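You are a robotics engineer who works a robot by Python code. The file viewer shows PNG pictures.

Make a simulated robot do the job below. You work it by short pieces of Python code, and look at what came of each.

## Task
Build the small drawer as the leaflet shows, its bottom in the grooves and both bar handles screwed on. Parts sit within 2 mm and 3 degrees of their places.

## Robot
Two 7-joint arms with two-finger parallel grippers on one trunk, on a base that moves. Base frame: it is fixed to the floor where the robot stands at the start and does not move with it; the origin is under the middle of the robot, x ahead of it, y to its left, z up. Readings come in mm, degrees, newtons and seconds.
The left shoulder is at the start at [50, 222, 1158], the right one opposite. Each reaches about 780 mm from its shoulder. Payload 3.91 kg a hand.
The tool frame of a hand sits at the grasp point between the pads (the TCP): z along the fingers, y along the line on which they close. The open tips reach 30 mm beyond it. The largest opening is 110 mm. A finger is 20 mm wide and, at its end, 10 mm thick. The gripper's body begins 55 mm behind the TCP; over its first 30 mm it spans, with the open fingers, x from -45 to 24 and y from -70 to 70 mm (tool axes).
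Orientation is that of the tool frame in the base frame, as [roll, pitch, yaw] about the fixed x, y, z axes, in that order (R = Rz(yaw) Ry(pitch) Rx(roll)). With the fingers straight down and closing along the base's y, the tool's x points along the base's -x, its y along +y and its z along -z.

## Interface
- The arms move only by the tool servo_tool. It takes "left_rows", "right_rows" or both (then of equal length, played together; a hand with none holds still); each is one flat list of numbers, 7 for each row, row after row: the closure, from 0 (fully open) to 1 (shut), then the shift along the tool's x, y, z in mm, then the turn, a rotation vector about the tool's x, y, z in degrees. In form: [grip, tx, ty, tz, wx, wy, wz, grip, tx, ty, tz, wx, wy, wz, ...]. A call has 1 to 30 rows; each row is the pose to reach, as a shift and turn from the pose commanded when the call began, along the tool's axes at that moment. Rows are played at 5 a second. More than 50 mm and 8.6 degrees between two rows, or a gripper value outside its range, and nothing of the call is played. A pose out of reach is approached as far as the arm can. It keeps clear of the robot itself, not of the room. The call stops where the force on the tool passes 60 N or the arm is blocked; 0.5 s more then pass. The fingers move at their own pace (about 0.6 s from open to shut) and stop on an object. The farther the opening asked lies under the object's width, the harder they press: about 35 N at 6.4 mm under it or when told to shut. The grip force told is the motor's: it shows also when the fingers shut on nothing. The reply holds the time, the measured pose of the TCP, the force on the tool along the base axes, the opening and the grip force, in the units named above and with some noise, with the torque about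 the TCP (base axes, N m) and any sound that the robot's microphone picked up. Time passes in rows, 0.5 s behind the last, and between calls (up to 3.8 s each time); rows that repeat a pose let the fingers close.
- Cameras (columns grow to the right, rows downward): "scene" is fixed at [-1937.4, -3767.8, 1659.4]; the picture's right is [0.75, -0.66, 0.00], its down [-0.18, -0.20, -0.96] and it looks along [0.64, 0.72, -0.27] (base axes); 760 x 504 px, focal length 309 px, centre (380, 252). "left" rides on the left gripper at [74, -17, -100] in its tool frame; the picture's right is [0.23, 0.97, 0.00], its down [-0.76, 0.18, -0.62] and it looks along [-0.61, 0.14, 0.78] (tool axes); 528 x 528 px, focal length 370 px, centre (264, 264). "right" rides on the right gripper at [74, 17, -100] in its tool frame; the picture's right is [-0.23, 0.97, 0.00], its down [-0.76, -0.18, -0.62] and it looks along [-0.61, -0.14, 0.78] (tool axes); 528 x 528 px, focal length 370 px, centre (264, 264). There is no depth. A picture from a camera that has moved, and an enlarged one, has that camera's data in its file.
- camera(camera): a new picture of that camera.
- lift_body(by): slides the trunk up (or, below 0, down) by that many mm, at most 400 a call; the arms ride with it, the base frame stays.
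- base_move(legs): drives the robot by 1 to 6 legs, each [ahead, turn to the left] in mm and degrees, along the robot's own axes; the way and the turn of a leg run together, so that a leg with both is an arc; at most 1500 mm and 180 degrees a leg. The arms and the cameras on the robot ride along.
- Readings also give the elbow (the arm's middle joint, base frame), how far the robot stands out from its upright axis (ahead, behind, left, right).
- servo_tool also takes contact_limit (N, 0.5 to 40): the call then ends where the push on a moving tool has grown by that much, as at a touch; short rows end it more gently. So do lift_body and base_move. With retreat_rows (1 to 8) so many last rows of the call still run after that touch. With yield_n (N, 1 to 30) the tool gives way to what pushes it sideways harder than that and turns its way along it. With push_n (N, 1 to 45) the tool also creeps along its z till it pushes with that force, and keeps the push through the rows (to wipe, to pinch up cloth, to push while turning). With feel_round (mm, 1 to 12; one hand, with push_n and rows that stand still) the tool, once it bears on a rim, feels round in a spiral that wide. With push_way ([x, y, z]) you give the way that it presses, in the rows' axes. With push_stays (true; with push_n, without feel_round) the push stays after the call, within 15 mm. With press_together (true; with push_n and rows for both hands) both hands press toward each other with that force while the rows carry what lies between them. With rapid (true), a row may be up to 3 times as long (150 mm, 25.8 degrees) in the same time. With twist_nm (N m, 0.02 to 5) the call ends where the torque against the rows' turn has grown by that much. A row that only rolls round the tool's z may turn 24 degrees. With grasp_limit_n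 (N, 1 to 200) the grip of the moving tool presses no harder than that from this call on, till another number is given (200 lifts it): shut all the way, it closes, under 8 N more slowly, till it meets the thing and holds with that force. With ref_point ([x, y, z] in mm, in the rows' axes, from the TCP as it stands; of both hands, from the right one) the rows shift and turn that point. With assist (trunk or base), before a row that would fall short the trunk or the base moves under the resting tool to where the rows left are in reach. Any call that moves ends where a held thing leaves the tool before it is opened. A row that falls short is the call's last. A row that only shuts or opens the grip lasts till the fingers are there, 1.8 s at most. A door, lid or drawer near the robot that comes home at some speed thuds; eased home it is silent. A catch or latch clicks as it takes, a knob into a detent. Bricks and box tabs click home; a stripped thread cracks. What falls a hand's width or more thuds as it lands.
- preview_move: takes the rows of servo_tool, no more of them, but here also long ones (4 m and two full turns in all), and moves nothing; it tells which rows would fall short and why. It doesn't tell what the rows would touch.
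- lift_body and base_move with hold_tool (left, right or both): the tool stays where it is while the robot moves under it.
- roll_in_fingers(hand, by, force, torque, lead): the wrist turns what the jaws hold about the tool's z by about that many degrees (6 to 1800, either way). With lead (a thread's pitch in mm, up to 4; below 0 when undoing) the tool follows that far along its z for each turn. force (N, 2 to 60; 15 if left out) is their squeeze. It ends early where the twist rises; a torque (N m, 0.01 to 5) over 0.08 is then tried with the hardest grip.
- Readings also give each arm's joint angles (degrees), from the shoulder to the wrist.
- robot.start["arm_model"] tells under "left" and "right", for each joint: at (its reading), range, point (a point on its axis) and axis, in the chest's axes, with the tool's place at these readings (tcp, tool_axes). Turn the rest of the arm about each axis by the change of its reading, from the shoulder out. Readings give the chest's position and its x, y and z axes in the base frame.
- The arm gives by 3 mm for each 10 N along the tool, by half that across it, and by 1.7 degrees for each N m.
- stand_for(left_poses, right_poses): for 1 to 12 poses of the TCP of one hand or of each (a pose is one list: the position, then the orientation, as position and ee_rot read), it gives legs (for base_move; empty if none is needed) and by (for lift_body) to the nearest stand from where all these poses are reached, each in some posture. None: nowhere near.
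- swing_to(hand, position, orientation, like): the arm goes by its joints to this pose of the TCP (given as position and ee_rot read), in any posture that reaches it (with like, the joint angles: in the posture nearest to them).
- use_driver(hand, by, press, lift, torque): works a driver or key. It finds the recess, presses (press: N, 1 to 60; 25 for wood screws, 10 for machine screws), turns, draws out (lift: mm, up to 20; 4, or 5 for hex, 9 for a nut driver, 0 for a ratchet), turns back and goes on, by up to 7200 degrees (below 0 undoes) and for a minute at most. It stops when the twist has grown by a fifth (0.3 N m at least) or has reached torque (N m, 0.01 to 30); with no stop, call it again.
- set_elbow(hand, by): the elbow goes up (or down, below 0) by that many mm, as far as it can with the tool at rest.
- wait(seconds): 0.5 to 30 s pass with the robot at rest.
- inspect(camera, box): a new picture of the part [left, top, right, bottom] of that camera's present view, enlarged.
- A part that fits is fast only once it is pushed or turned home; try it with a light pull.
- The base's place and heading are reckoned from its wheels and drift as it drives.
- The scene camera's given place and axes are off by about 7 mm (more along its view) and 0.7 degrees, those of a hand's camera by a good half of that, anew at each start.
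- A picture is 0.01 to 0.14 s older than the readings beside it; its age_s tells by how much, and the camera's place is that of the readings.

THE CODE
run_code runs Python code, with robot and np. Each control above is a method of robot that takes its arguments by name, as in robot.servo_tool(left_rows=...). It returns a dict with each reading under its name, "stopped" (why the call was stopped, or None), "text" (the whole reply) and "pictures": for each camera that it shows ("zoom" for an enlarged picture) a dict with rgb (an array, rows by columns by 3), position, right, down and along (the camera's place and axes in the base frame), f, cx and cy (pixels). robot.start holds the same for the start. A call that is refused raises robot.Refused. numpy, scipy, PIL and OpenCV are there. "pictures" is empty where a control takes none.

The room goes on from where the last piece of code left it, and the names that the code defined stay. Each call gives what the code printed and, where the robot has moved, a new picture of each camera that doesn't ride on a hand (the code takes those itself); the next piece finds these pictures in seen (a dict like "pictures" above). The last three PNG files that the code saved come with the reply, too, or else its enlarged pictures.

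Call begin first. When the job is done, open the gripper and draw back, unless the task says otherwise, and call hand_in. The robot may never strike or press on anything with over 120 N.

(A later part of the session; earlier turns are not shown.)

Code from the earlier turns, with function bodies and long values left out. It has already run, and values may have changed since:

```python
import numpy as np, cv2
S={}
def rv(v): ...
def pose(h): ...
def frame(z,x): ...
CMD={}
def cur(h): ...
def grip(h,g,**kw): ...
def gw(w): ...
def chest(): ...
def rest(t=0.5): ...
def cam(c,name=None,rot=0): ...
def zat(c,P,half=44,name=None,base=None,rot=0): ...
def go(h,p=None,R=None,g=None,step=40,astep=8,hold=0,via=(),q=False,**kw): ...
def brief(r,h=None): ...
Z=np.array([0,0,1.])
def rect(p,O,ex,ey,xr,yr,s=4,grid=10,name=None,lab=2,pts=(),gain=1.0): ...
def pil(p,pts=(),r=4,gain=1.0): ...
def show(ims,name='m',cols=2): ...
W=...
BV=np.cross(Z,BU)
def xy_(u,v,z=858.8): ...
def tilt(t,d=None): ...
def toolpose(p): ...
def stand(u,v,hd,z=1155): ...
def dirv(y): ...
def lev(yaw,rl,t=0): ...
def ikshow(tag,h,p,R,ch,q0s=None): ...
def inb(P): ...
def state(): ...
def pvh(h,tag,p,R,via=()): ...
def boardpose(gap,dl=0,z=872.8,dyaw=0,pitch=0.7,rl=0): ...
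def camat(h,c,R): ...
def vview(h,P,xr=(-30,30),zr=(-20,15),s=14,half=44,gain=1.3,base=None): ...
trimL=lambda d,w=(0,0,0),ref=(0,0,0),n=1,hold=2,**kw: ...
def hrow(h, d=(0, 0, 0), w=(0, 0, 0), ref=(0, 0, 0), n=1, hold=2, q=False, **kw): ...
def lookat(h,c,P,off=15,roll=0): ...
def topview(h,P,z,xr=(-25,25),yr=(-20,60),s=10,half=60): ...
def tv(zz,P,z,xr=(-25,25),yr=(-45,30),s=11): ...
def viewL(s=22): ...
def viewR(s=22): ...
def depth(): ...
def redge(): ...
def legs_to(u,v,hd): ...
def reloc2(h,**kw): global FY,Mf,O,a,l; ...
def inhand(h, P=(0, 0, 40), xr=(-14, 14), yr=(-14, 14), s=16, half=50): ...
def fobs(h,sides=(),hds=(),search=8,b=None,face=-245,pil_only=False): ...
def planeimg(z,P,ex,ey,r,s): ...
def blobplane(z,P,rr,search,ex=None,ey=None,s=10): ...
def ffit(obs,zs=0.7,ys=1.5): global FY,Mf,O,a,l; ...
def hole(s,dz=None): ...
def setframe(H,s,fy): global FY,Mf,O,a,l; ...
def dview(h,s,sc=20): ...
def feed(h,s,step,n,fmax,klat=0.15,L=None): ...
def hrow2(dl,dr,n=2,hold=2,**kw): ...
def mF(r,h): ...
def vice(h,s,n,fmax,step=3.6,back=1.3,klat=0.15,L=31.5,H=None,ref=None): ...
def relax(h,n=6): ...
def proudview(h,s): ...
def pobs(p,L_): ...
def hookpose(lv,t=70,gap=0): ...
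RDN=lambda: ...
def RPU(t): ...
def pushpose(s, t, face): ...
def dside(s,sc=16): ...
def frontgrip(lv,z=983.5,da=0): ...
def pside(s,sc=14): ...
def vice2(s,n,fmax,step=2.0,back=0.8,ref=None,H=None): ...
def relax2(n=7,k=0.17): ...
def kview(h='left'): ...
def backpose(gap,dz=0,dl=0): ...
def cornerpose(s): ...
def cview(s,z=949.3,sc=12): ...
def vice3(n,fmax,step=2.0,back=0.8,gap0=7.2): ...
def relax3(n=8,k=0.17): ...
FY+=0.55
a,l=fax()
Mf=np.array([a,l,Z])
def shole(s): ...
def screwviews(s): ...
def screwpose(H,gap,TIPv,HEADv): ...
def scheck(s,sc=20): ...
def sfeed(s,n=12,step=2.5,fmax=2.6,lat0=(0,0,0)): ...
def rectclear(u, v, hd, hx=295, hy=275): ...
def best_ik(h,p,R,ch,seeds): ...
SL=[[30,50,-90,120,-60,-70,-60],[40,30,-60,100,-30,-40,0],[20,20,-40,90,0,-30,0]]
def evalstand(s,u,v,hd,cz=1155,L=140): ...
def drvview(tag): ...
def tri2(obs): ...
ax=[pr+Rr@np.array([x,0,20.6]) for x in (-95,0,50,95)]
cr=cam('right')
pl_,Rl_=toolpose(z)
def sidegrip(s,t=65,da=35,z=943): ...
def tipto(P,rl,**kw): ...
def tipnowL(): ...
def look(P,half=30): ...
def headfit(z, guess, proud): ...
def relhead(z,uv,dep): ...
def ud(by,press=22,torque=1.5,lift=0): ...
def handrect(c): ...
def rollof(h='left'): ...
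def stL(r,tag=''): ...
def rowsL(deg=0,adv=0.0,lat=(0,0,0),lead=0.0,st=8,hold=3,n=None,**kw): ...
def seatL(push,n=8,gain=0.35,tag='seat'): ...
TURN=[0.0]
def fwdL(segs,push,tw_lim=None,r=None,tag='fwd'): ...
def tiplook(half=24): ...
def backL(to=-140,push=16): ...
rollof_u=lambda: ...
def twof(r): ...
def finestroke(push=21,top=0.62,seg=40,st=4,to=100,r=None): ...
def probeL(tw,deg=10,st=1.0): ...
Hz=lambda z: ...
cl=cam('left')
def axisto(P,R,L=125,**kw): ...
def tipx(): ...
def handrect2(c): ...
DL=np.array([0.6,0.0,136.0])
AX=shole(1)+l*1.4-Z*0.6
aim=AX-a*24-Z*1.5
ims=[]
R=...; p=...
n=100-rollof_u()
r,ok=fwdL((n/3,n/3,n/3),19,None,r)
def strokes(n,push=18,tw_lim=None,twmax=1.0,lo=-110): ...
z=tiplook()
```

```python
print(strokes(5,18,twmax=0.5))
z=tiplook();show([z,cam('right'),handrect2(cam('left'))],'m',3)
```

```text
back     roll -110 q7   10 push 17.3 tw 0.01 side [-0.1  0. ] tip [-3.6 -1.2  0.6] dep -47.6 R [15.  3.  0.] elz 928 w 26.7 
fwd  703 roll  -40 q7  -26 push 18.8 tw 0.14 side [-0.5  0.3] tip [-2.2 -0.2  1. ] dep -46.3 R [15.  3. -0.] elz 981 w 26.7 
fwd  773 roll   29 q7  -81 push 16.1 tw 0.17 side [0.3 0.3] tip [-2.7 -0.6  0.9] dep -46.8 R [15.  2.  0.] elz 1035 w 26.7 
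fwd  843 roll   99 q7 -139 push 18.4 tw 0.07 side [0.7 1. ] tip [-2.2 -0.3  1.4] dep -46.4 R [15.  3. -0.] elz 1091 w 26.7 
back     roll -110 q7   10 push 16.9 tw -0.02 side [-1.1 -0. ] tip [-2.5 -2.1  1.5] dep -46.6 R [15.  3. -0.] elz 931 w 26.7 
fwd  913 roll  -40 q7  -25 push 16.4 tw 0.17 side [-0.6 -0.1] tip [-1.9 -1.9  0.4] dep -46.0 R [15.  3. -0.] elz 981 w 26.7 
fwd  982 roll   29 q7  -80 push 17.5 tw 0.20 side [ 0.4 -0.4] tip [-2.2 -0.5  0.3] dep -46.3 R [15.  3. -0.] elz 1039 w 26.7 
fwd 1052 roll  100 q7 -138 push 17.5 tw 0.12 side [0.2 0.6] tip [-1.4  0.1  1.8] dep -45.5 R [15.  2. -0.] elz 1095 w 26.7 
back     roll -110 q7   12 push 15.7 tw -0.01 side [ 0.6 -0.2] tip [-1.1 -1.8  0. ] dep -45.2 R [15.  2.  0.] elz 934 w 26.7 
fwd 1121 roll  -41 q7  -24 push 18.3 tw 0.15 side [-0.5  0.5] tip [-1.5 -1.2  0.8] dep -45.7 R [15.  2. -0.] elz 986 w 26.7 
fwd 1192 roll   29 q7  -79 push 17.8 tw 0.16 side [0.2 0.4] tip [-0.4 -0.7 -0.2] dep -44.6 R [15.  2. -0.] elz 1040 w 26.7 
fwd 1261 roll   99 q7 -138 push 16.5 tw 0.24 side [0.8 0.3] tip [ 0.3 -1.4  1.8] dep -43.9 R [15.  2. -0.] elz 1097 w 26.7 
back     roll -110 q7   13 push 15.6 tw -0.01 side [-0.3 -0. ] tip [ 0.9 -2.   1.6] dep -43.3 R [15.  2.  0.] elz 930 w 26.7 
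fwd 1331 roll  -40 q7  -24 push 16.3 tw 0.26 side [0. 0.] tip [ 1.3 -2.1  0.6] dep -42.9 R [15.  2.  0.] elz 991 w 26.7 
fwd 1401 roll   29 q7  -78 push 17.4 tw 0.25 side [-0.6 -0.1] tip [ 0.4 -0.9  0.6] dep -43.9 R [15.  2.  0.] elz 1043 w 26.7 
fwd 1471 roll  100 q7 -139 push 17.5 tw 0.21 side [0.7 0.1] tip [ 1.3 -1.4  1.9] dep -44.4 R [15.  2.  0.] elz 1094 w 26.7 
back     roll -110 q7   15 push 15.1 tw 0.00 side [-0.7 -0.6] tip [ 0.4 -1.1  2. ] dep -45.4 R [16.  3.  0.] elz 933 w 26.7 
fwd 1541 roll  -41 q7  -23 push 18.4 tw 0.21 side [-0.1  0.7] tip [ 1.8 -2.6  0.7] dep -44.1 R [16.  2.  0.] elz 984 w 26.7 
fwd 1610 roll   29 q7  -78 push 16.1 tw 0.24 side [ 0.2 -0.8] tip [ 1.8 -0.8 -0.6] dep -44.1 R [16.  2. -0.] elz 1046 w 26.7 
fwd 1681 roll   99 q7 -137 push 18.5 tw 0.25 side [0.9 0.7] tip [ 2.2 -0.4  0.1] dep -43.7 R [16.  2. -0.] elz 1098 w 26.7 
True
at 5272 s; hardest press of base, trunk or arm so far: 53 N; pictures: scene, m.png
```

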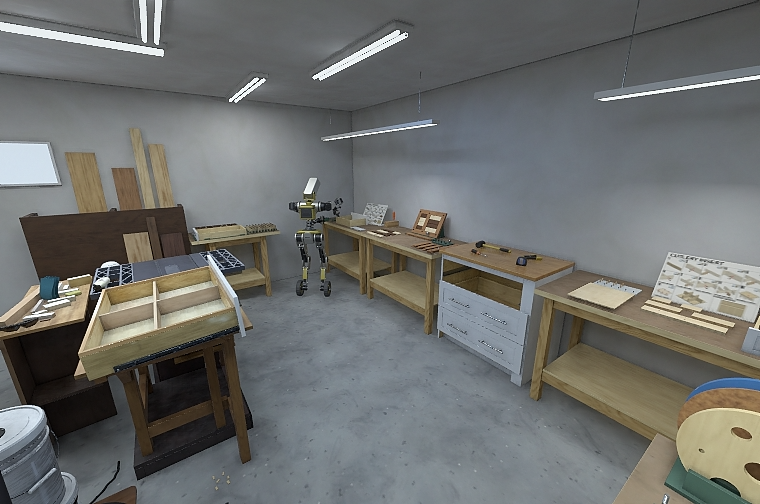

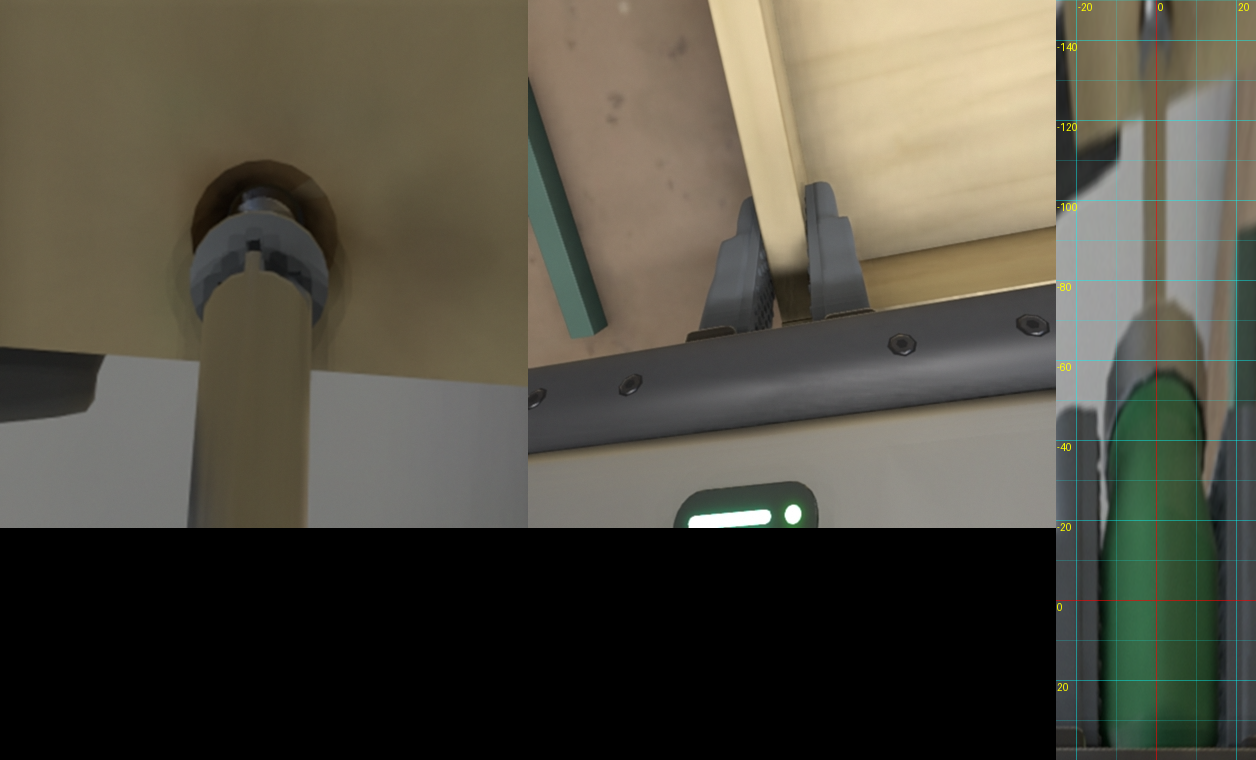

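```python
print(strokes(6,18,tw_lim=0.55,twmax=0.55))
z=tiplook();show([z,cam('right'),handrect2(cam('left'))],'m',3)
```

```text
back     roll -110 q7   16 push 17.5 tw -0.01 side [-0.3 -0.1] tip [ 2.8 -2.6  0.6] dep -43.1 R [15.  2. -0.] elz 936 w 26.7 
fwd 1750 roll  -40 q7  -22 push 16.5 tw 0.22 side [ 0.2 -0.5] tip [ 2.  -1.5  1.1] dep -43.9 R [15.  2.  0.] elz 991 w 26.7 
fwd 1820 roll   29 q7  -78 push 17.6 tw 0.25 side [ 0.3 -0.1] tip [ 3.4 -2.1  0.2] dep -42.5 R [16.  2. -0.] elz 1044 w 26.7 
fwd 1890 roll   99 q7 -136 push 17.3 tw 0.28 side [0.7 0.8] tip [ 3.8 -1.9  1.1] dep -42.2 R [16.  2.  0.] elz 1100 w 26.7 
back     roll -110 q7   17 push 16.9 tw 0.02 side [-0.6  0.1] tip [ 2.7 -2.   2.4] dep -43.2 R [16.  2. -0.] elz 936 w 26.7 
fwd 1959 roll  -40 q7  -22 push 16.3 tw 0.26 side [-0.7  0. ] tip [ 3.1 -2.4  1.7] dep -42.9 R [16.  2.  0.] elz 993 w 26.7 
fwd 2029 roll   30 q7  -78 push 17.5 tw 0.28 side [ 0.4 -0.3] tip [ 4.  -0.8  0.4] dep -42.0 R [16.  2. -0.] elz 1048 w 26.7 
fwd 2099 roll   99 q7 -136 push 17.6 tw 0.29 side [0.5 0.9] tip [ 2.9 -1.1  1.1] dep -43.1 R [16.  2. -0.] elz 1104 w 26.7 
back     roll -110 q7   17 push 15.1 tw -0.06 side [-1.1 -0.7] tip [ 3.1 -2.6  1.1] dep -42.9 R [16.  2.  0.] elz 936 w 26.7 
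fwd 2168 roll  -41 q7  -21 push 18.7 tw 0.30 side [-0.8  0. ] tip [ 4.1 -2.6  1.5] dep -41.8 R [16.  2. -0.] elz 991 w 26.7 
fwd 2238 roll   29 q7  -78 push 18.5 tw 0.27 side [0.6 0.1] tip [ 3.7 -1.3  0.2] dep -42.4 R [16.  2.  0.] elz 1049 w 26.7 
fwd 2308 roll   99 q7 -136 push 14.7 tw 0.34 side [ 0.8 -0.1] tip [ 5.7 -0.2  0.9] dep -40.2 R [15.  1.  0.] elz 1108 w 26.7 
back     roll -110 q7   20 push 14.6 tw 0.01 side [-0.3 -0.1] tip [ 5.3 -1.2  0.6] dep -40.6 R [15.  2.  1.] elz 938 w 26.7 
fwd 2377 roll  -41 q7  -21 push 16.7 tw 0.12 side [ 0.4 -0.4] tip [ 4.3 -1.6  0.3] dep -41.8 R [15.  1.  0.] elz 996 w 26.7 
fwd 2447 roll   29 q7  -75 push 17.7 tw 0.32 side [-0.3  0.2] tip [ 5.7 -2.   0.6] dep -40.4 R [15.  2. -0.] elz 1051 w 26.7 
fwd 2517 roll   99 q7 -135 push 17.9 tw 0.38 side [0. 1.] tip [ 6.1 -0.3  2.6] dep -40.0 R [16.  2.  0.] elz 1102 w 26.7 
back     roll -110 q7   21 push 15.4 tw -0.02 side [ 0.1 -0.3] tip [ 5.6 -2.8  0.8] dep -40.5 R [16.  2.  0.] elz 938 w 26.7 
fwd 2586 roll  -41 q7  -19 push 17.6 tw 0.33 side [-0.5  0.6] tip [ 6.1 -2.   0.2] dep -39.9 R [16.  2.  0.] elz 994 w 26.7 
fwd 2656 roll   29 q7  -76 push 19.2 tw 0.36 side [0.2 0.2] tip [ 6.2 -1.4 -0. ] dep -39.9 R [16.  2. -0.] elz 1053 w 26.7 
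fwd 2726 roll   99 q7 -134 push 16.1 tw 0.24 side [0.2 0.3] tip [ 6.5 -0.9  0.5] dep -39.6 R [15.  1. -0.] elz 1107 w 26.7 
back     roll -110 q7   22 push 15.5 tw -0.00 side [0.1 0.2] tip [ 6.4 -1.9  1.6] dep -39.6 R [16.  1. -0.] elz 938 w 26.7 
fwd 2795 roll  -41 q7  -20 push 18.1 tw 0.38 side [-0.1 -0.5] tip [ 6.8 -1.8  0.5] dep -39.3 R [15.  1. -0.] elz 1000 w 26.7 
fwd 2865 roll   29 q7  -76 push 18.3 tw 0.32 side [-0.1  0.1] tip [ 7.5 -0.5  2. ] dep -38.7 R [16.  1. -0.] elz 1051 w 26.7 
fwd 2935 roll   99 q7 -136 push 17.6 tw 0.37 side [0.2 0.3] tip [ 8.  -1.2  1.4] dep -38.2 R [16.  1. -0.] elz 1106 w 26.7 
True
at 5367 s; hardest press of base, trunk or arm so far: 53 N; pictures: scene, m.png
```

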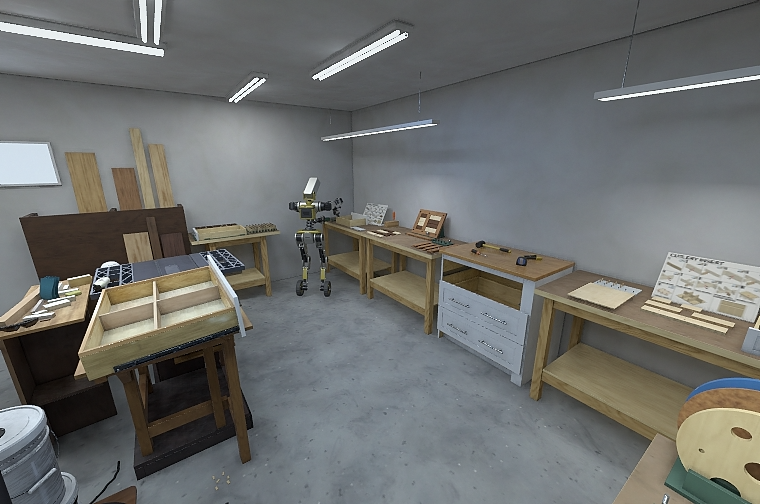

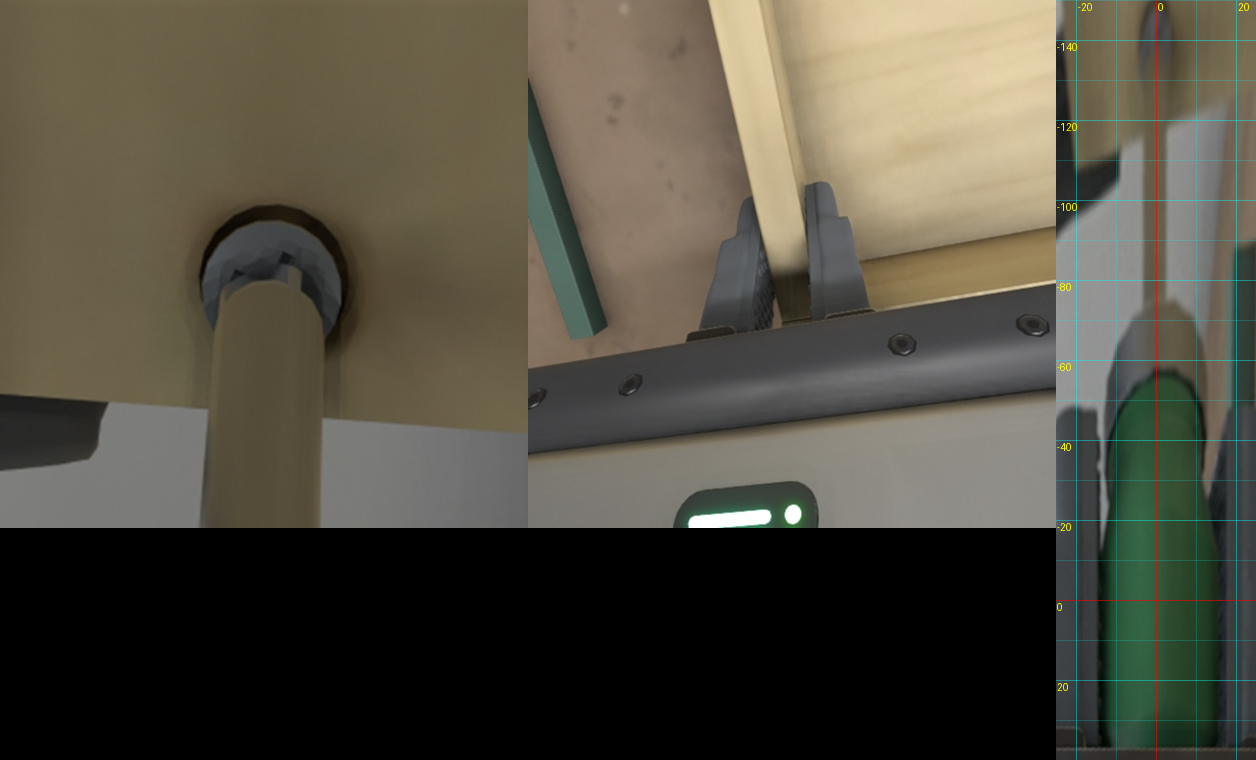

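```python
r,ok=backL(-110,19)
if ok: r,ok=finestroke(r=r,top=0.68)
zs=[tiplook()]
if ok: r,ok=backL(-110,20)
if ok: r,ok=finestroke(r=r,top=0.70,seg=30,st=3)
zs.append(tiplook());show(zs+[cam('right')],'m',3)
```

```text
back     roll -110 q7   15 push 19.2 tw -0.02 side [-0.4  0.6] tip [ 8.4 -1.7  1.2] dep -38.1 R [17.  2. -0.] elz 931 w 26.7 
fine 2974 roll  -71 q7   -1 push 20.5 tw 0.41 side [ 0.1 -0.1] tip [ 8.7 -1.9  0.8] dep -38.1 R [18.  1. -0.] elz 968 w 26.7 
fine 3014 roll  -31 q7  -30 push 19.9 tw 0.39 side [ 0.3 -0.1] tip [ 8.7 -1.4 -0. ] dep -38.1 R [17.  2. -1.] elz 998 w 26.7 
fine 3054 roll    9 q7  -60 push 21.1 tw 0.38 side [ 0.2 -0.2] tip [ 9.6 -1.5  0.7] dep -37.3 R [16.  2. -0.] elz 1031 w 26.7 
fine 3094 roll   49 q7  -94 push 19.7 tw 0.42 side [ 0.2 -0.3] tip [ 8.9 -2.1  0.1] dep -38.0 R [17.  2.  1.] elz 1061 w 26.7 
fine 3134 roll   89 q7 -127 push 21.3 tw 0.19 side [0.7 0.3] tip [ 9.1 -1.6  0.9] dep -37.8 R [18.  2. -0.] elz 1091 w 26.7 
fine 3145 roll  100 q7 -137 push 21.6 tw 0.44 side [0.1 0.4] tip [ 9.2 -1.5  0.6] dep -37.7 R [18.  2. -0.] elz 1098 w 26.7 
back     roll -110 q7   17 push 21.2 tw 0.01 side [-0.4  0.2] tip [10.7 -2.3  2.1] dep -35.6 R [18.  2. -0.] elz 936 w 26.7 
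fine 3174 roll  -81 q7    3 push 19.9 tw 0.36 side [-0.4  0.4] tip [11.1 -2.2  1.5] dep -35.5 R [18.  1.  0.] elz 954 w 26.7 
fine 3204 roll  -51 q7  -15 push 20.9 tw 0.43 side [0.3 0.1] tip [ 8.8 -1.4  0.2] dep -37.9 R [18.  2.  0.] elz 985 w 26.7 
fine 3234 roll  -21 q7  -37 push 20.9 tw 0.39 side [ 0. -0.] tip [ 8.8 -1.2 -0. ] dep -37.8 R [19.  2. -1.] elz 1010 w 26.7 
fine 3264 roll    9 q7  -61 push 18.6 tw 0.45 side [0.5 0.1] tip [10.9 -2.3  0.6] dep -35.8 R [18.  2.  1.] elz 1034 w 26.7 
fine 3294 roll   39 q7  -86 push 23.2 tw 0.42 side [ 0.3 -0.1] tip [11.1 -2.4  0.8] dep -36.0 R [18.  2.  0.] elz 1054 w 26.7 
fine 3324 roll   69 q7 -110 push 19.9 tw 0.42 side [0.3 0.5] tip [11.5 -0.9  2.7] dep -35.7 R [18.  2.  0.] elz 1079 w 26.7 
fine 3354 roll   99 q7 -135 push 20.1 tw 0.45 side [0.7 0.3] tip [11.6 -0.9  2.7] dep -35.6 R [19.  3.  1.] elz 1103 w 26.7
at 5414 s; hardest press of base, trunk or arm so far: 53 N; pictures: scene, m.png
```

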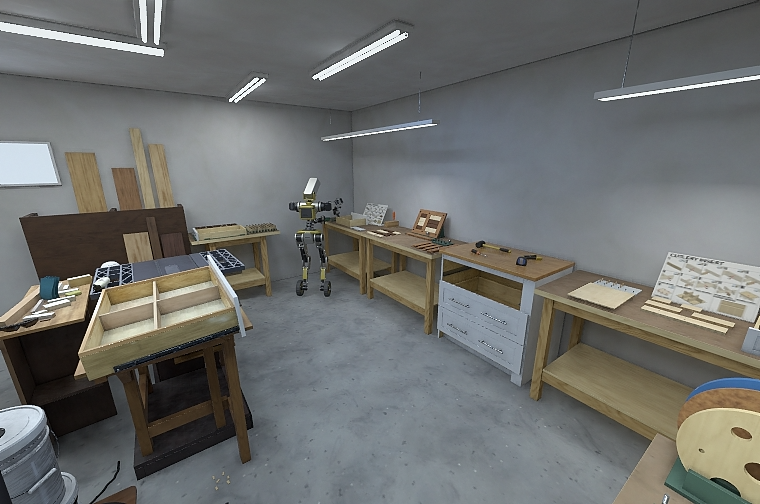

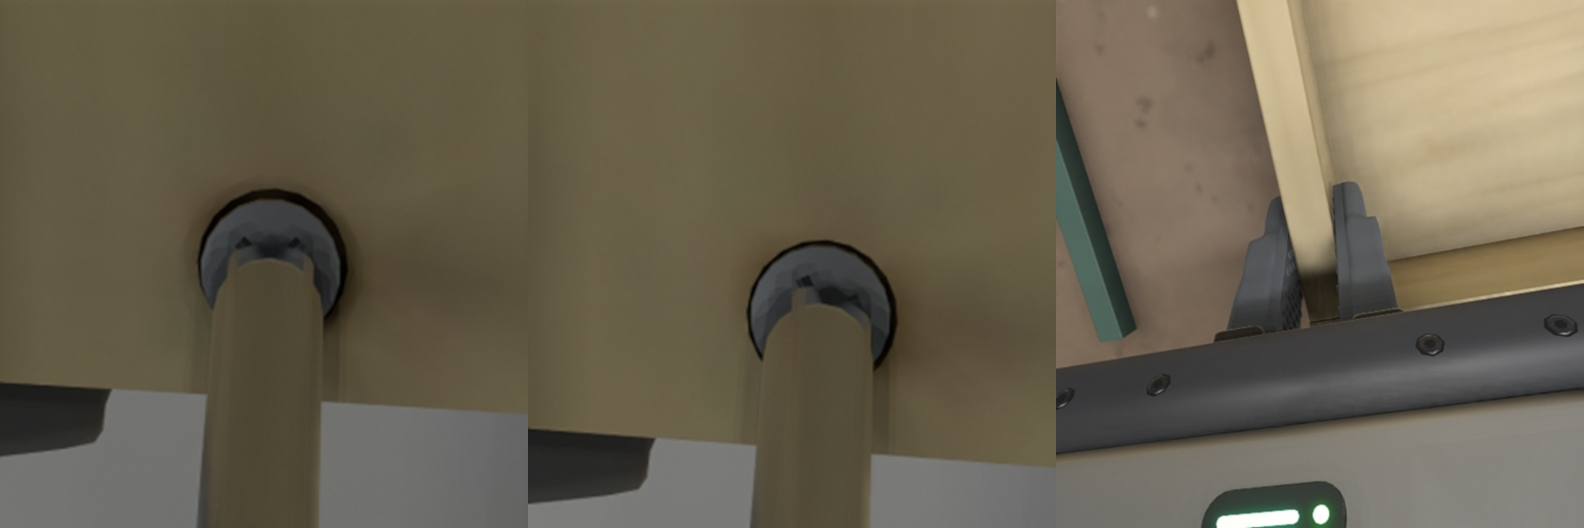

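```python
r,ok=backL(-90,20)
if ok: r,ok=finestroke(r=r,top=0.78,seg=16,st=2,to=90)
show([tiplook(),cam('right')],'m',3)
```

```text
back     roll  -90 q7   10 push 20.9 tw -0.00 side [-1.1  0.1] tip [10.8 -2.4  0.9] dep -36.5 R [19.  3. -0.] elz 947 w 26.7 
fine 3370 roll  -75 q7    1 push 23.4 tw 0.47 side [-0.8 -0.2] tip [11.  -2.1  1. ] dep -36.4 R [21.  3.  1.] elz 963 w 26.7 
fine 3386 roll  -59 q7   -8 push 20.2 tw 0.39 side [-0.2 -0.5] tip [11.  -2.4  0.8] dep -36.4 R [19.  2. -1.] elz 977 w 26.7 
fine 3402 roll  -43 q7  -20 push 21.5 tw 0.42 side [0.2 0.5] tip [11.6 -1.9  1.4] dep -35.8 R [20.  3. -0.] elz 989 w 26.7 
fine 3417 roll  -27 q7  -32 push 18.1 tw 0.43 side [-0.3 -0.4] tip [11.8 -2.9  0.7] dep -35.4 R [17.  2.  0.] elz 1006 w 26.7 
fine 3434 roll  -11 q7  -44 push 22.5 tw 0.44 side [-0.3  0.4] tip [12.3 -1.4  0.4] dep -35.1 R [20.  3.  0.] elz 1017 w 26.7 
fine 3449 roll    5 q7  -57 push 18.0 tw 0.50 side [ 0.2 -0.2] tip [12.5 -1.6  1. ] dep -34.7 R [19.  2.  0.] elz 1032 w 26.7 
fine 3465 roll   20 q7  -69 push 22.2 tw 0.72 side [-0.1  0.9] tip [11.8 -0.8  0.7] dep -35.6 R [19.  2. -0.] elz 1045 w 26.7 
fine 3481 roll   36 q7  -84 push 20.5 tw 0.70 side [ 1.  -1.1] tip [12.6 -1.6  0.6] dep -33.5 R [18.  1.  0.] elz 1054 w 26.8 
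fine 3497 roll   53 q7  -96 push 27.4 tw 1.13 side [-0.1 -0.6] tip [14.4 -1.  -0.7] dep -31.6 R [20.  0.  0.] elz 1069 w 28.1
at 5441 s; hardest press of base, trunk or arm so far: 53 N; pictures: scene, m.png
```

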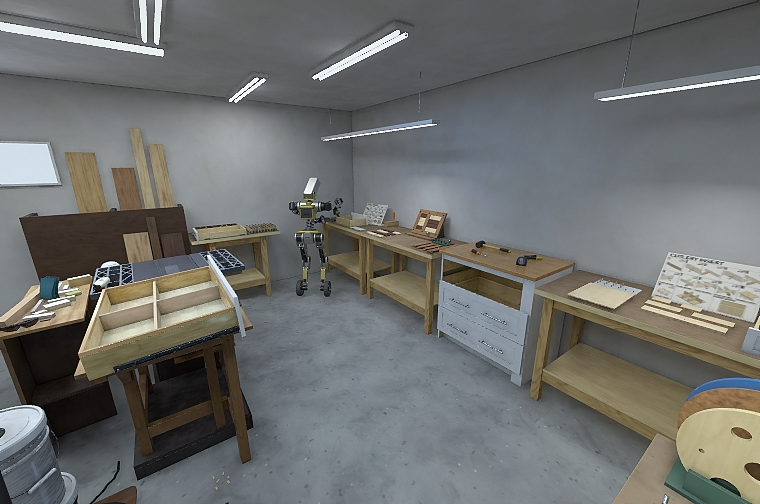

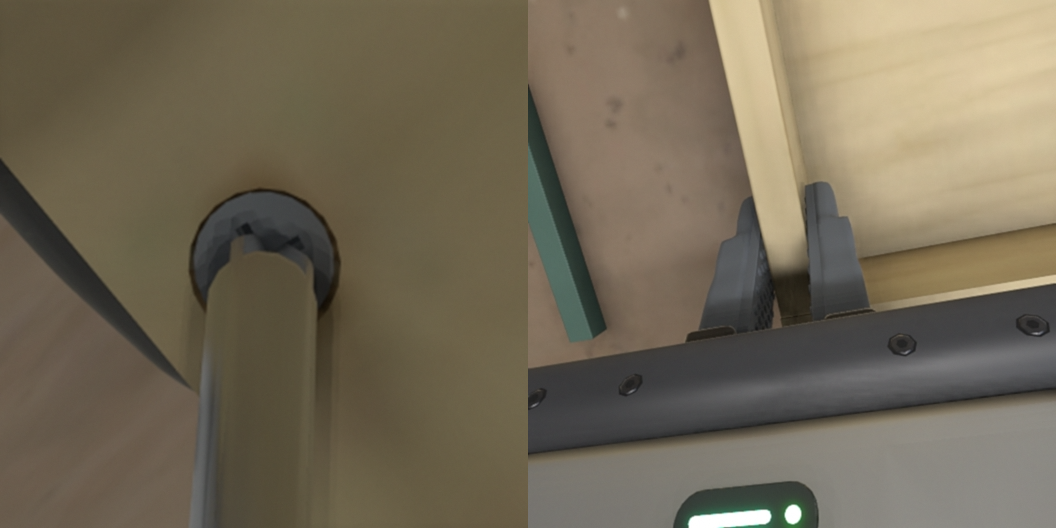

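```python
r=rowsL(-9,0,n=3,hold=1);f,tw,side,dep=stL(r,'unload')
for k in range(5):
    lat=side*0.5;lat*=min(1,1.0/max(np.linalg.norm(lat),1e-6))
    r=rowsL(0,-3.5,lat,hold=1);f,tw,side,dep=stL(r,'ease')
r=rowsL(0,-20,hold=1);stL(r,'out')
p,R=pose('left');P=p+R@DL
tipto(P-Z*4,0)
z=look(P+a*25,30);show([z,tipx()],'m');print(S['stops so far'])
```

```text
unload roll   45 q7  -90 push 18.0 tw -0.00 side [-0.2 -1.1] tip [14.3 -0.8 -1. ] dep -32.2 R [16. -0. -1.] elz 1058 w 28.3 
ease roll   45 q7  -90 push 9.8 tw -0.01 side [ 0.1 -1.4] tip [13.9 -1.5  1. ] dep -31.0 R [15. -2.  0.] elz 1062 w 28.2 
ease roll   45 q7  -90 push 5.3 tw -0.02 side [-0.1 -2. ] tip [11.5 -1.6 -0.3] dep -31.9 R [10. -4.  1.] elz 1064 w 28.2 
ease roll   45 q7  -90 push 0.9 tw -0.01 side [ 0.6 -2.3] tip [ 9.9 -2.2 -1.7] dep -32.0 R [ 5. -5.  1.] elz 1061 w 28.2 
ease roll   45 q7  -90 push -0.3 tw 0.03 side [-0.4 -2.2] tip [ 6.7 -1.1  0.9] dep -34.6 R [ 5. -5.  0.] elz 1064 w 28.2 
ease roll   45 q7  -90 push -0.2 tw 0.03 side [0.1 0.2] tip [ 3.1 -1.   1.4] dep -38.2 R [ 5. -5.  1.] elz 1059 w 28.2 
out roll   45 q7  -90 push -0.3 tw -0.01 side [-0.2 -0.1] tip [-16.4  -2.2   0.3] dep -57.5 R [ 4. -4.  1.] elz 1065 w 28.2 
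L [307.5, -59.5, 921.3] [-141.7, -89.9, -44.8] F [0.4, -0.2, -0.6] T [0.0, -0.01, 0.01] w 28.2 g 35.4
6, the hardest at 110 N
at 5449 s; hardest press of base, trunk or arm so far: 53 N; pictures: scene, m.png
```

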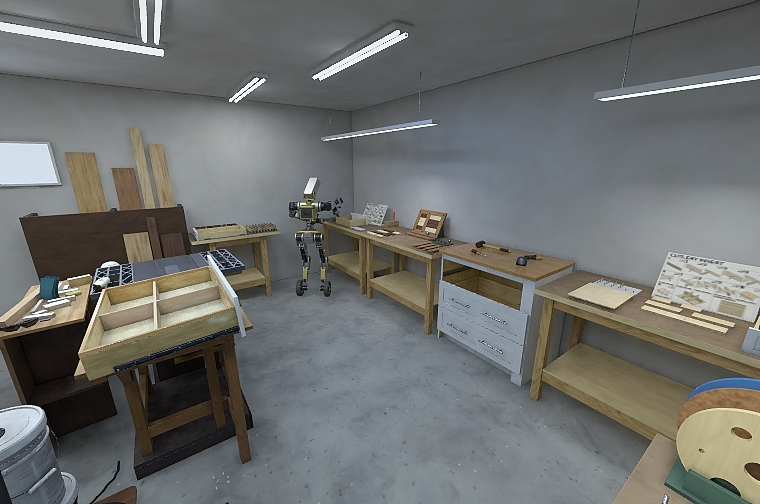

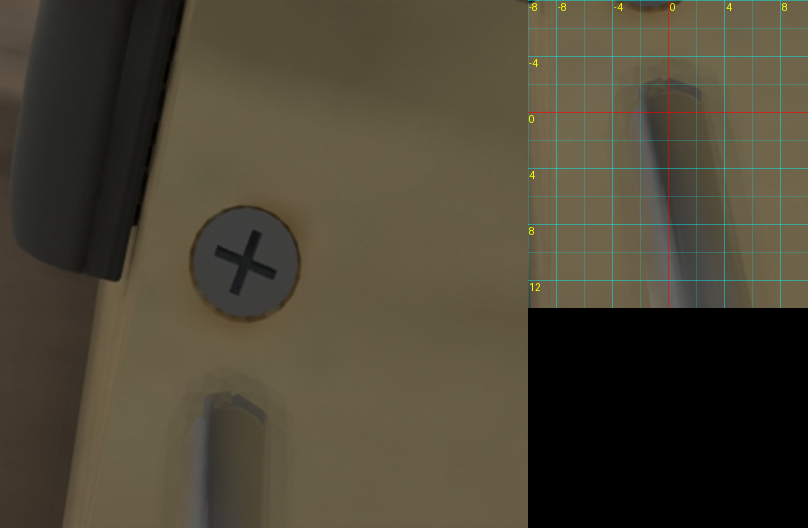

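```python
p,R=cur('left');go('left',p-a*70,R)
hrow('right',a*0.8-l*0.7)
grip('right',gw(36));brief(rest(0.5),'right')
p,R=cur('right');go('right',p-R[:,2]*15+a*3,R,step=10);go('right',p-R[:,2]*70+a*3,R,g=gw(70))
H=shole(1);Hz=lambda z:np.array([H[0],H[1],z]);P=H+a*45;P[2]=1045
go('right',P,tilt(90))
rest();c=cam('right')
zz=zat('right',Hz(949.3)+a*20,half=60)
im1=rect(zz,Hz(949.3),-l,-a,(-25,25),(-45,5),10,5,lab=2);show([im1,pil(c)],'m')
p,R=cur('left');go('left',p+Z*130,R);state()
```

```text
L [237.6, -49.7, 922.6] [-169.8, -89.9, -16.9] F [0.5, 0.4, -0.3] T [-0.01, -0.01, 0.0] w 28.2 g 34.9
R [500.5, -81.2, 944.4] [179.8, -25.6, -6.7] F [1.7, -4.2, 0.6] T [0.09, -0.24, 0.07] w 14.8 g 34.8
R [499.8, -81.3, 943.9] [179.8, -25.6, -6.7] F [-0.2, 0.3, -0.4] T [0.01, 0.0, -0.01] w 35.9 g 0.1
R [500.0, -81.5, 943.9] [179.8, -25.6, -6.7] F [0.7, -0.1, -0.5] T [0.03, -0.02, -0.02] w 35.9 g 0.0
R [496.1, -79.9, 957.8] [179.7, -24.7, -6.6] F [0.3, -0.3, 0.8] T [-0.01, 0.03, -0.01] w 35.9 g 0.0
R [471.7, -75.8, 1008.2] [179.7, -24.7, -6.7] F [-0.3, -0.2, 1.2] T [-0.03, -0.01, 0.0] w 69.7 g 0.1
R [504.5, -79.7, 1045.5] [179.9, 0.5, -6.4] F [0.1, 0.8, 0.1] T [0.01, -0.02, -0.03] w 69.7 g 0.1
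L [237.8, -50.6, 1055.1] [-176.0, -89.8, -10.6] F [-0.5, 0.0, -1.2] T [-0.01, 0.05, -0.01] w 28.2 g 35.3
base uv [-458. -382.] hd 49.6 chest 1164 out [683.0, 293.0, 461.0, 328.0]
  left tcp uv [-151.7  -58.3] 1055.1 rel [ 445.  -24. 1055.] elbow rel [ 285.  399. 1122.] q [81, 40, -104, 124, -31, -40, -72]
  right tcp uv [117.5 -50.8] 1045.2 rel [ 625. -224. 1045.] elbow rel [ 344. -264. 1211.] q [100, 12, -104, 25, -75, 94, 60]
at 5457 s; hardest press of base, trunk or arm so far: 53 N; pictures: scene, m.png
```

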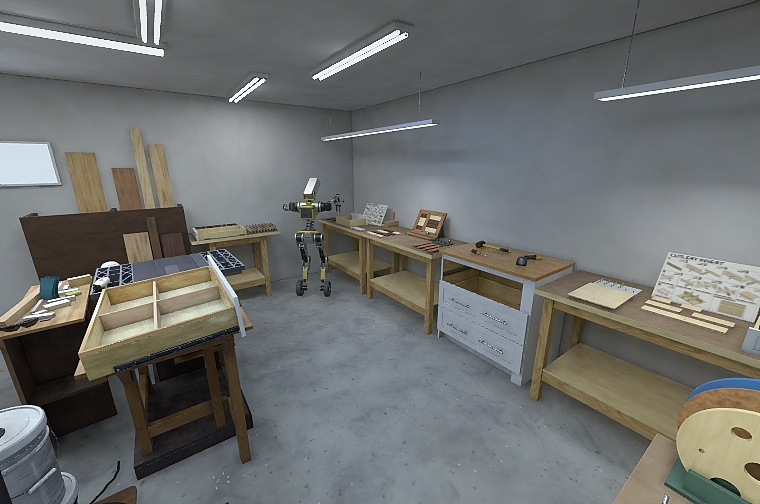

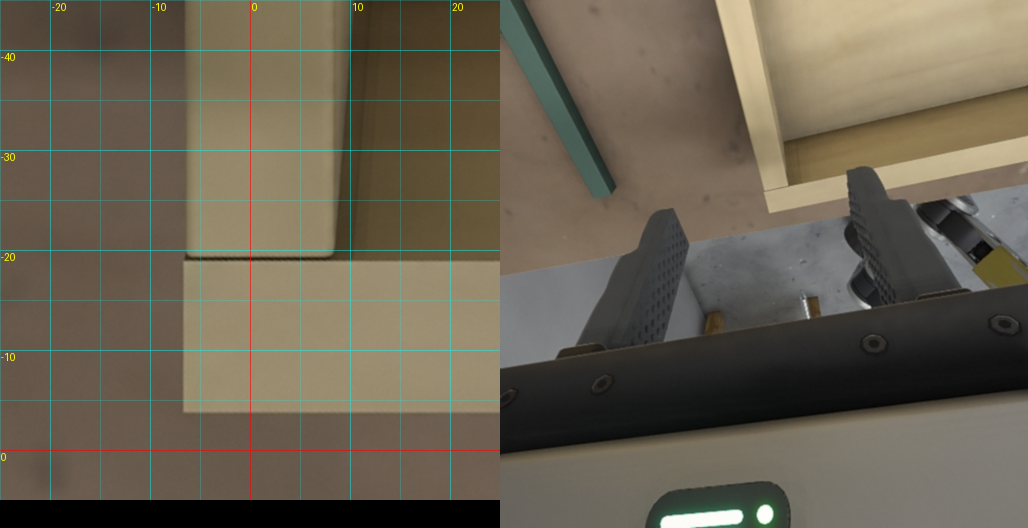

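```python
setframe(hole(1)-l*0.9+a*3.8,1,FY)
ch=chest();HY=5;d=dirv(HY);HC=xy_(-10,-125,1045)
RR=frame(-Z,-d)
ikshow('R ho','right',HC+Z*12,RR,ch,q0s=([110,33,-106,82,-73,88,-90],))
ikshow('L ho','left',HC-d*44.5,lev(HY,-75),ch,q0s=SL[:1])
Hb=W['drv']
for st in [(-262,-520,0),(-262,-560,0),(-280,-600,10),(-280,-640,20),(-262,-480,-10)]:
    c_=stand(*st,z=1160)
    for yaw in (0,-10):
        dv=dirv(yaw)
        ikshow('%s yaw %d low'%(st,yaw),'right',np.array([Hb[0],Hb[1],954])-dv*12,tilt(0,dv),c_,q0s=([60,20,-90,60,-60,-30,-60],[60,20,-90,60,60,30,-150],[40,10,-30,60,0,-30,-30]))
```

```text
R ho right 
     m27 [ 112.   37. -106.   89.  -73.   88.  -86.] elbow uv [  18. -412.] 1252
L ho left 
     m34 [ 47.  11. -71. 108. -18. -42. -43.] elbow uv [-484.   -7.] 966
(-262, -520, 0) yaw 0 low right 
     m46 [ 64.  23. -81.  49. -47. -31. -57.] elbow uv [  43. -841.] 1041
     m44 [ 57.  21. -64.  49. -53. -26. -66.] elbow uv [  32. -833.] 1015
     m0 [  44.   -1.    0.   49.   -9.   -3. -172.] elbow uv [   9. -738.] 959
(-262, -520, 0) yaw -10 low right 
     m41 [ 64.  18. -79.  47. -38. -41. -67.] elbow uv [  49. -816.] 1036
     m40 [ 59.  17. -66.  47. -45. -38. -72.] elbow uv [  41. -810.] 1018
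     m4 [  50.  -19.   37.   47.  -54.    4. -165.] elbow uv [  17. -658.] 988
(-262, -560, 0) yaw 0 low right 
     m41 [ 64.  18. -81.  48. -44. -34. -61.] elbow uv [  49. -858.] 1037
     m40 [ 58.  17. -65.  48. -50. -29. -69.] elbow uv [  39. -850.] 1015
     m1 [  44.   -8.    7.   48.  -20.   -2. -171.] elbow uv [   9. -741.] 964
(-262, -560, 0) yaw -10 low right 
     m36 [ 64.  13. -79.  44. -38. -43. -69.] elbow uv [  54. -829.] 1034
     m34 [ 60.  11. -67.  44. -45. -41. -73.] elbow uv [  47. -823.] 1018
(-280, -600, 10) yaw 0 low right 
     m51 [ 62.  28. -79.  56. -38. -40. -66.] elbow uv [  68. -890.] 1037
     m49 [ 56.  26. -65.  56. -43. -37. -73.] elbow uv [  57. -884.] 1014
     m5 [  41.   -6.   15.   56.  -28.   -5. -167.] elbow uv [   9. -746.] 949
(-280, -600, 10) yaw -10 low right 
     m45 [ 62.  22. -77.  51. -34. -50. -71.] elbow uv [  73. -860.] 1032
     m44 [ 58.  21. -66.  51. -40. -48. -76.] elbow uv [  65. -856.] 1016
(-280, -640, 20) yaw 0 low right 
     m63 [ 59.  40. -77.  68. -33. -50. -69.] elbow uv [  99. -927.] 1039
     m61 [ 51.  38. -63.  68. -38. -46. -76.] elbow uv [  86. -923.] 1013
     m13 [  34.   -3.   19.   68.  -35.  -10. -159.] elbow uv [  11. -759.] 924
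(-280, -640, 20) yaw -10 low right 
     m56 [ 54.  33. -65.  64. -35. -57. -78.] elbow uv [  95. -894.] 1012
     m55 [ 59.  34. -75.  64. -30. -60. -74.] elbow uv [ 104. -897.] 1031
     m14 [  38.   -9.   23.   64.  -86.  -15. -117.] elbow uv [  13. -726.] 939
(-262, -480, -10) yaw 0 low right 
     m11 [ 69.  -0. -90.  13. -83. -21. -11.] elbow uv [  26. -735.] 1055
     m11 [  67.   -0.  -73.   13. -100.  -19.  -11.] elbow uv [  25. -734.] 1051
     m0 [  63.   -6.  -11.   13.   -1.   14. -172.] elbow uv [  23. -723.] 1044
(-262, -480, -10) yaw -10 low right none
at 5457 s; hardest press of base, trunk or arm so far: 53 N; pictures: none, as the robot has not moved
```

```python
via=[(xy_(70,-110,1110),frame(-Z,-BV))]
pvh('right','ho',HC+Z*85+d*40,RR,via=via)
go('right',HC+Z*85+d*40,RR,via=via,g=gw(44))
RLh=lev(HY,-75)
pvh('left','ho',HC-d*44.5,RLh)
p,R=cur('left');go('left',HC-d*44.5,RLh,via=[(HC-d*110,RLh)])
rest(1.0);pl_,Rl_=pose('left');ax=[pl_+Rl_[:,2]*k for k in (0,44.5,90,136)]
cl=cam('left');cr=cam('right');show([pil(cl,ax),pil(cr,ax)],'m');state()
```

```text
ho : right hand would fall short: row 2 (row 2: joint 3, 7 at its end (1 is at the shoulder); short by 40.0 mm and 71.0 degrees; another posture of the arm reaches the last pose; with assist the robot looks for a place from which the rows are in reach)
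R [444.7, -129.4, 1115.5] [179.2, -0.5, -111.4] F [0.1, -0.3, -1.4] T [0.01, -0.02, -0.02] w 43.2 g 0.0
   >> right hand out of reach, approached as far as the arm can: row 15 (row 15: joint 3, 7 at its end (1 is at the shoulder); short by 7.0 mm and 9.0 degrees)
Traceback (most recent call last):
  File "code474", line 3, in <module>
    go('right',HC+Z*85+d*40,RR,via=via,g=gw(44))
    ~~^^^^^^^^^^^^^^^^^^^^^^^^^^^^^^^^^^^^^^^^^^
RuntimeError: short
at 5461 s; hardest press of base, trunk or arm so far: 53 N; pictures: scene
```

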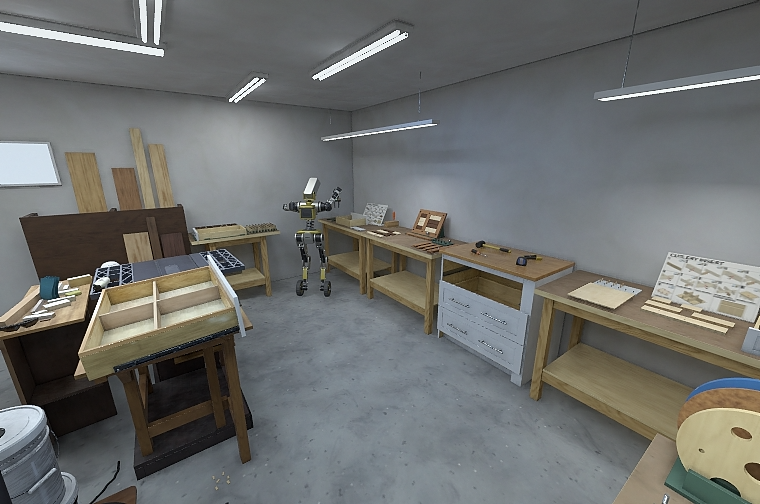

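```python
CMD.clear();state()
Pm=xy_(65,-112,1115)
via=[(Pm,frame(-Z,dirv(-30))),(Pm,frame(-Z,dirv(40))),(Pm,frame(-Z,dirv(110)))]
pvh('right','ho',HC+Z*85+d*40,RR,via=via)
```

```text
base uv [-458. -382.] hd 49.6 chest 1165 out [595.0, 293.0, 461.0, 380.0]
  left tcp uv [-151.5  -58.4] 1054.9 rel [ 445.  -24. 1055.] elbow rel [ 285.  399. 1122.] q [80, 40, -104, 124, -32, -40, -72]
  right tcp uv [  64.  -108.6] 1115.5 rel [ 546. -220. 1116.] elbow rel [ 275. -306. 1339.] q [131, 19, -146, 64, -37, 80, 173]
ho : right hand would fall short: row 3, 4 (row 3: joint 3, 7 at its end (1 is at the shoulder); short by 2.0 mm and 146.0 degrees; another posture of the arm reaches the last pose; with assist the robot looks for a place from which the rows are in reach)
at 5461 s; hardest press of base, trunk or arm so far: 53 N; pictures: scene
```

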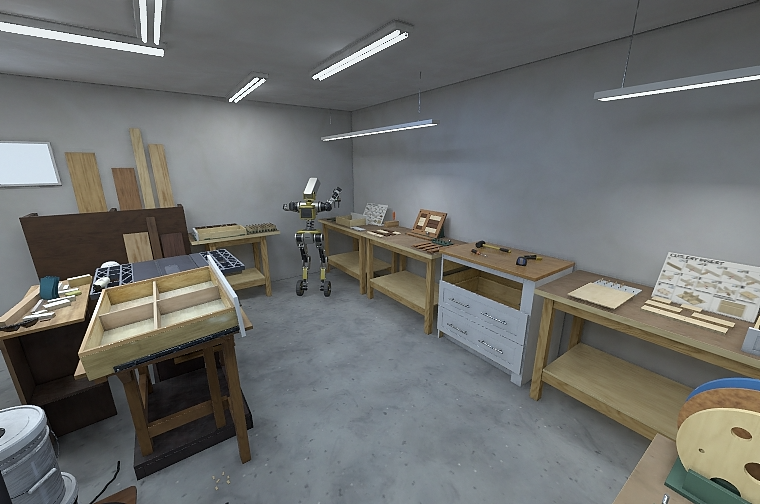

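```python
go('right',Pm,frame(-Z,dirv(40)),via=[(Pm,frame(-Z,dirv(-30)))])
pvh('right','ho',HC+Z*85+d*40,RR,via=[(Pm,frame(-Z,dirv(110)))])
go('right',HC+Z*85+d*40,RR,via=[(Pm,frame(-Z,dirv(110)))],g=gw(44))
RLh=lev(HY,-75)
pvh('left','ho',HC-d*44.5,RLh,via=[(HC-d*120,RLh)])
state()
```

```text
R [448.0, -133.5, 1114.2] [-179.9, 0.1, 32.3] F [-0.2, -0.1, -0.4] T [-0.02, -0.03, -0.03] w 43.2 g 0.2
ho : every row is in reach
R [410.6, -138.2, 1129.0] [179.6, 0.1, 177.5] F [0.2, 0.5, -0.6] T [-0.02, 0.0, 0.01] w 43.2 g 0.0
ho : every row is in reach
base uv [-458. -382.] hd 49.6 chest 1164 out [570.0, 293.0, 461.0, 443.0]
  left tcp uv [-151.5  -58.3] 1054.9 rel [ 445.  -24. 1055.] elbow rel [ 285.  399. 1122.] q [81, 40, -104, 124, -31, -40, -72]
  right tcp uv [  31.3 -121.9] 1129.0 rel [ 515. -204. 1129.] elbow rel [ 284. -372. 1267.] q [114, 35, -100, 75, -72, 99, -95]
at 5470 s; hardest press of base, trunk or arm so far: 53 N; pictures: scene
```

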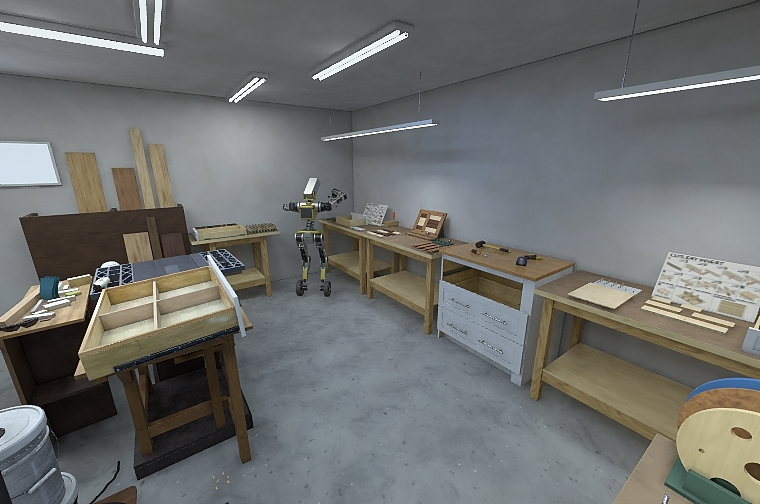

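```python
go('left',HC-d*44.5,RLh,via=[(HC-d*120,RLh)])
go('right',HC+Z*65+d*3,RR)
rest(1.0);pl_,Rl_=pose('left');ax=[pl_+Rl_[:,2]*k for k in (0,44.5,90,136)]
cl=cam('left');cr=cam('right');pr,Rr=toolpose(cr)
print('collar in right tool',Rr.T@(ax[1]-pr),'tip',Rr.T@(ax[3]-pr))
zc=(Rr.T@(ax[1]-pr))[2]
im=rect(cr,pr+Rr[:,2]*zc,Rr[:,1],-Rr[:,0],(-35,35),(-50,100),4,5,lab=2)
show([pil(cl,ax),pil(cr,ax),im],'m',3);state()
```

```text
L [327.1, -131.6, 1041.0] [90.0, -14.9, 86.9] F [0.2, 1.0, -0.7] T [-0.01, 0.01, 0.01] w 28.2 g 34.9
R [374.9, -138.1, 1110.1] [179.6, 0.2, 177.2] F [-0.5, -0.1, 0.3] T [-0.01, 0.03, 0.0] w 43.2 g 0.2
collar in right tool [ 2.82  3.16 69.11] tip [-88.68   2.84  69.4 ]
base uv [-458. -382.] hd 49.6 chest 1164 out [544.0, 293.0, 326.0, 450.0]
  left tcp uv [ -52.5 -126.4] 1040.6 rel [ 457. -143. 1041.] elbow rel [ 296.  276. 1006.] q [57, 14, -81, 107, -21, -44, -28]
  right tcp uv [  -3.7 -126.5] 1110.2 rel [ 488. -181. 1110.] elbow rel [ 284. -381. 1264.] q [114, 36, -100, 85, -72, 96, -87]
at 5474 s; hardest press of base, trunk or arm so far: 53 N; pictures: scene, m.png
```

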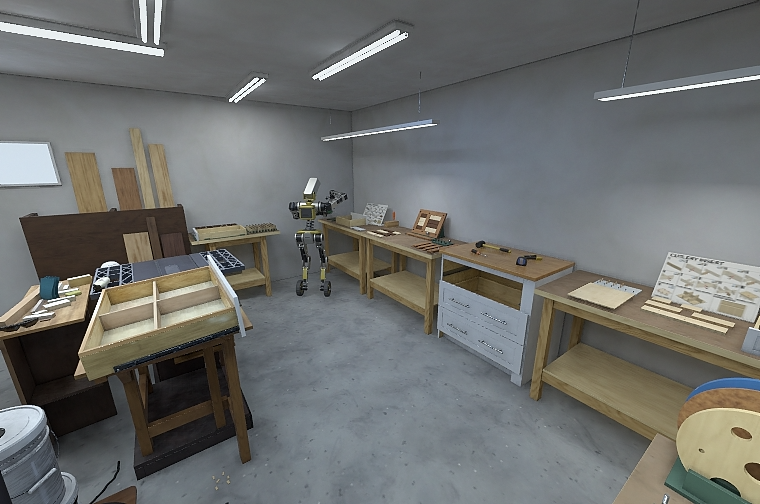

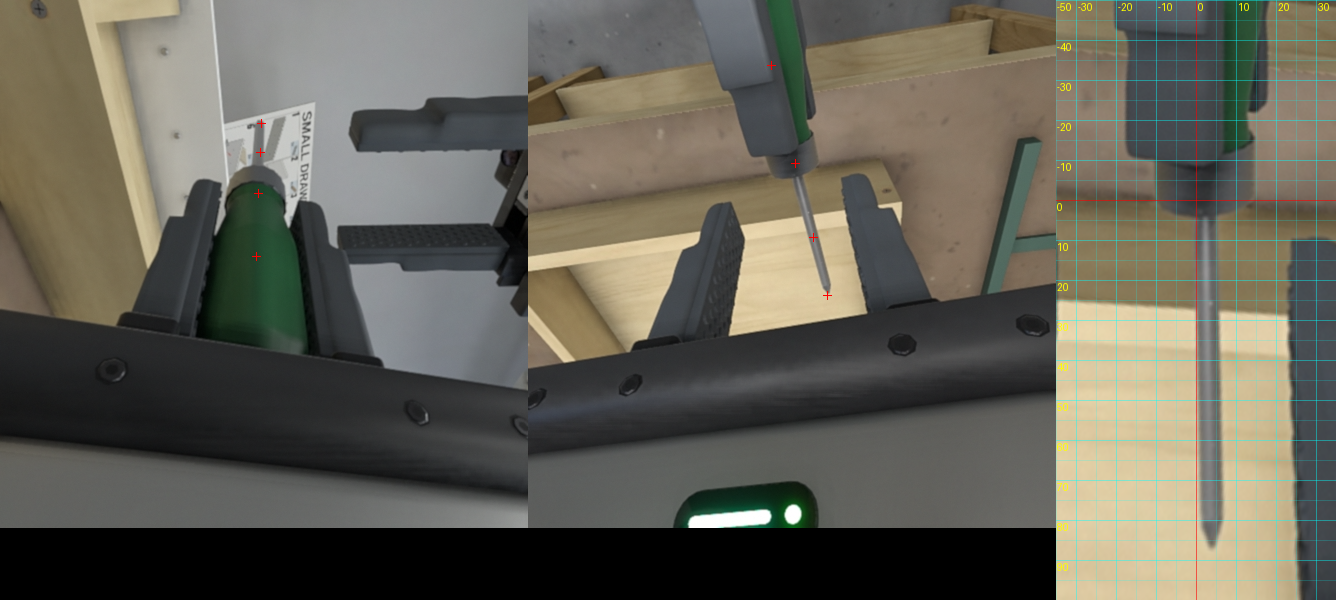

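```python
pr,Rr=cur('right');P1=pr+Rr@np.array([2.5,2.4,0]);Rg=Rr@rv([0,0,-0.7])
pvh('right','down',P1+Rr[:,2]*57,Rg)
go('right',P1+Rr[:,2]*25,Rg,step=15)
go('right',P1+Rr[:,2]*57,Rg,step=6,contact_limit=3)
grip('right',1.0,grasp_limit_n=10);r=rest(1.0);brief(r)
show([cam('left'),cam('right')],'m')
```

```text
down : every row is in reach
R [371.8, -133.9, 1084.1] [179.6, 0.1, 177.6] F [-0.1, 0.1, 0.2] T [0.05, 0.0, 0.05] w 43.2 g 0.0
R [371.2, -134.9, 1050.9] [179.7, 0.1, 177.8] F [-0.6, 0.5, -0.1] T [-0.03, 0.03, -0.01] w 43.2 g 0.1
R [371.0, -135.3, 1050.4] [179.7, 0.1, 177.8] F [0.4, -0.9, 0.5] T [-0.02, -0.03, 0.01] w 20.9 g 9.5
L [326.8, -131.2, 1040.5] [90.1, -15.1, 87.1] F [-0.3, 2.3, -1.4] T [-0.02, 0.02, 0.06] w 28.3 g 35.4
R [371.0, -135.4, 1050.5] [179.7, 0.1, 177.8] F [0.1, -1.5, 0.0] T [-0.03, 0.01, 0.01] w 20.9 g 9.4
at 5480 s; hardest press of base, trunk or arm so far: 53 N; pictures: scene, m.png
```

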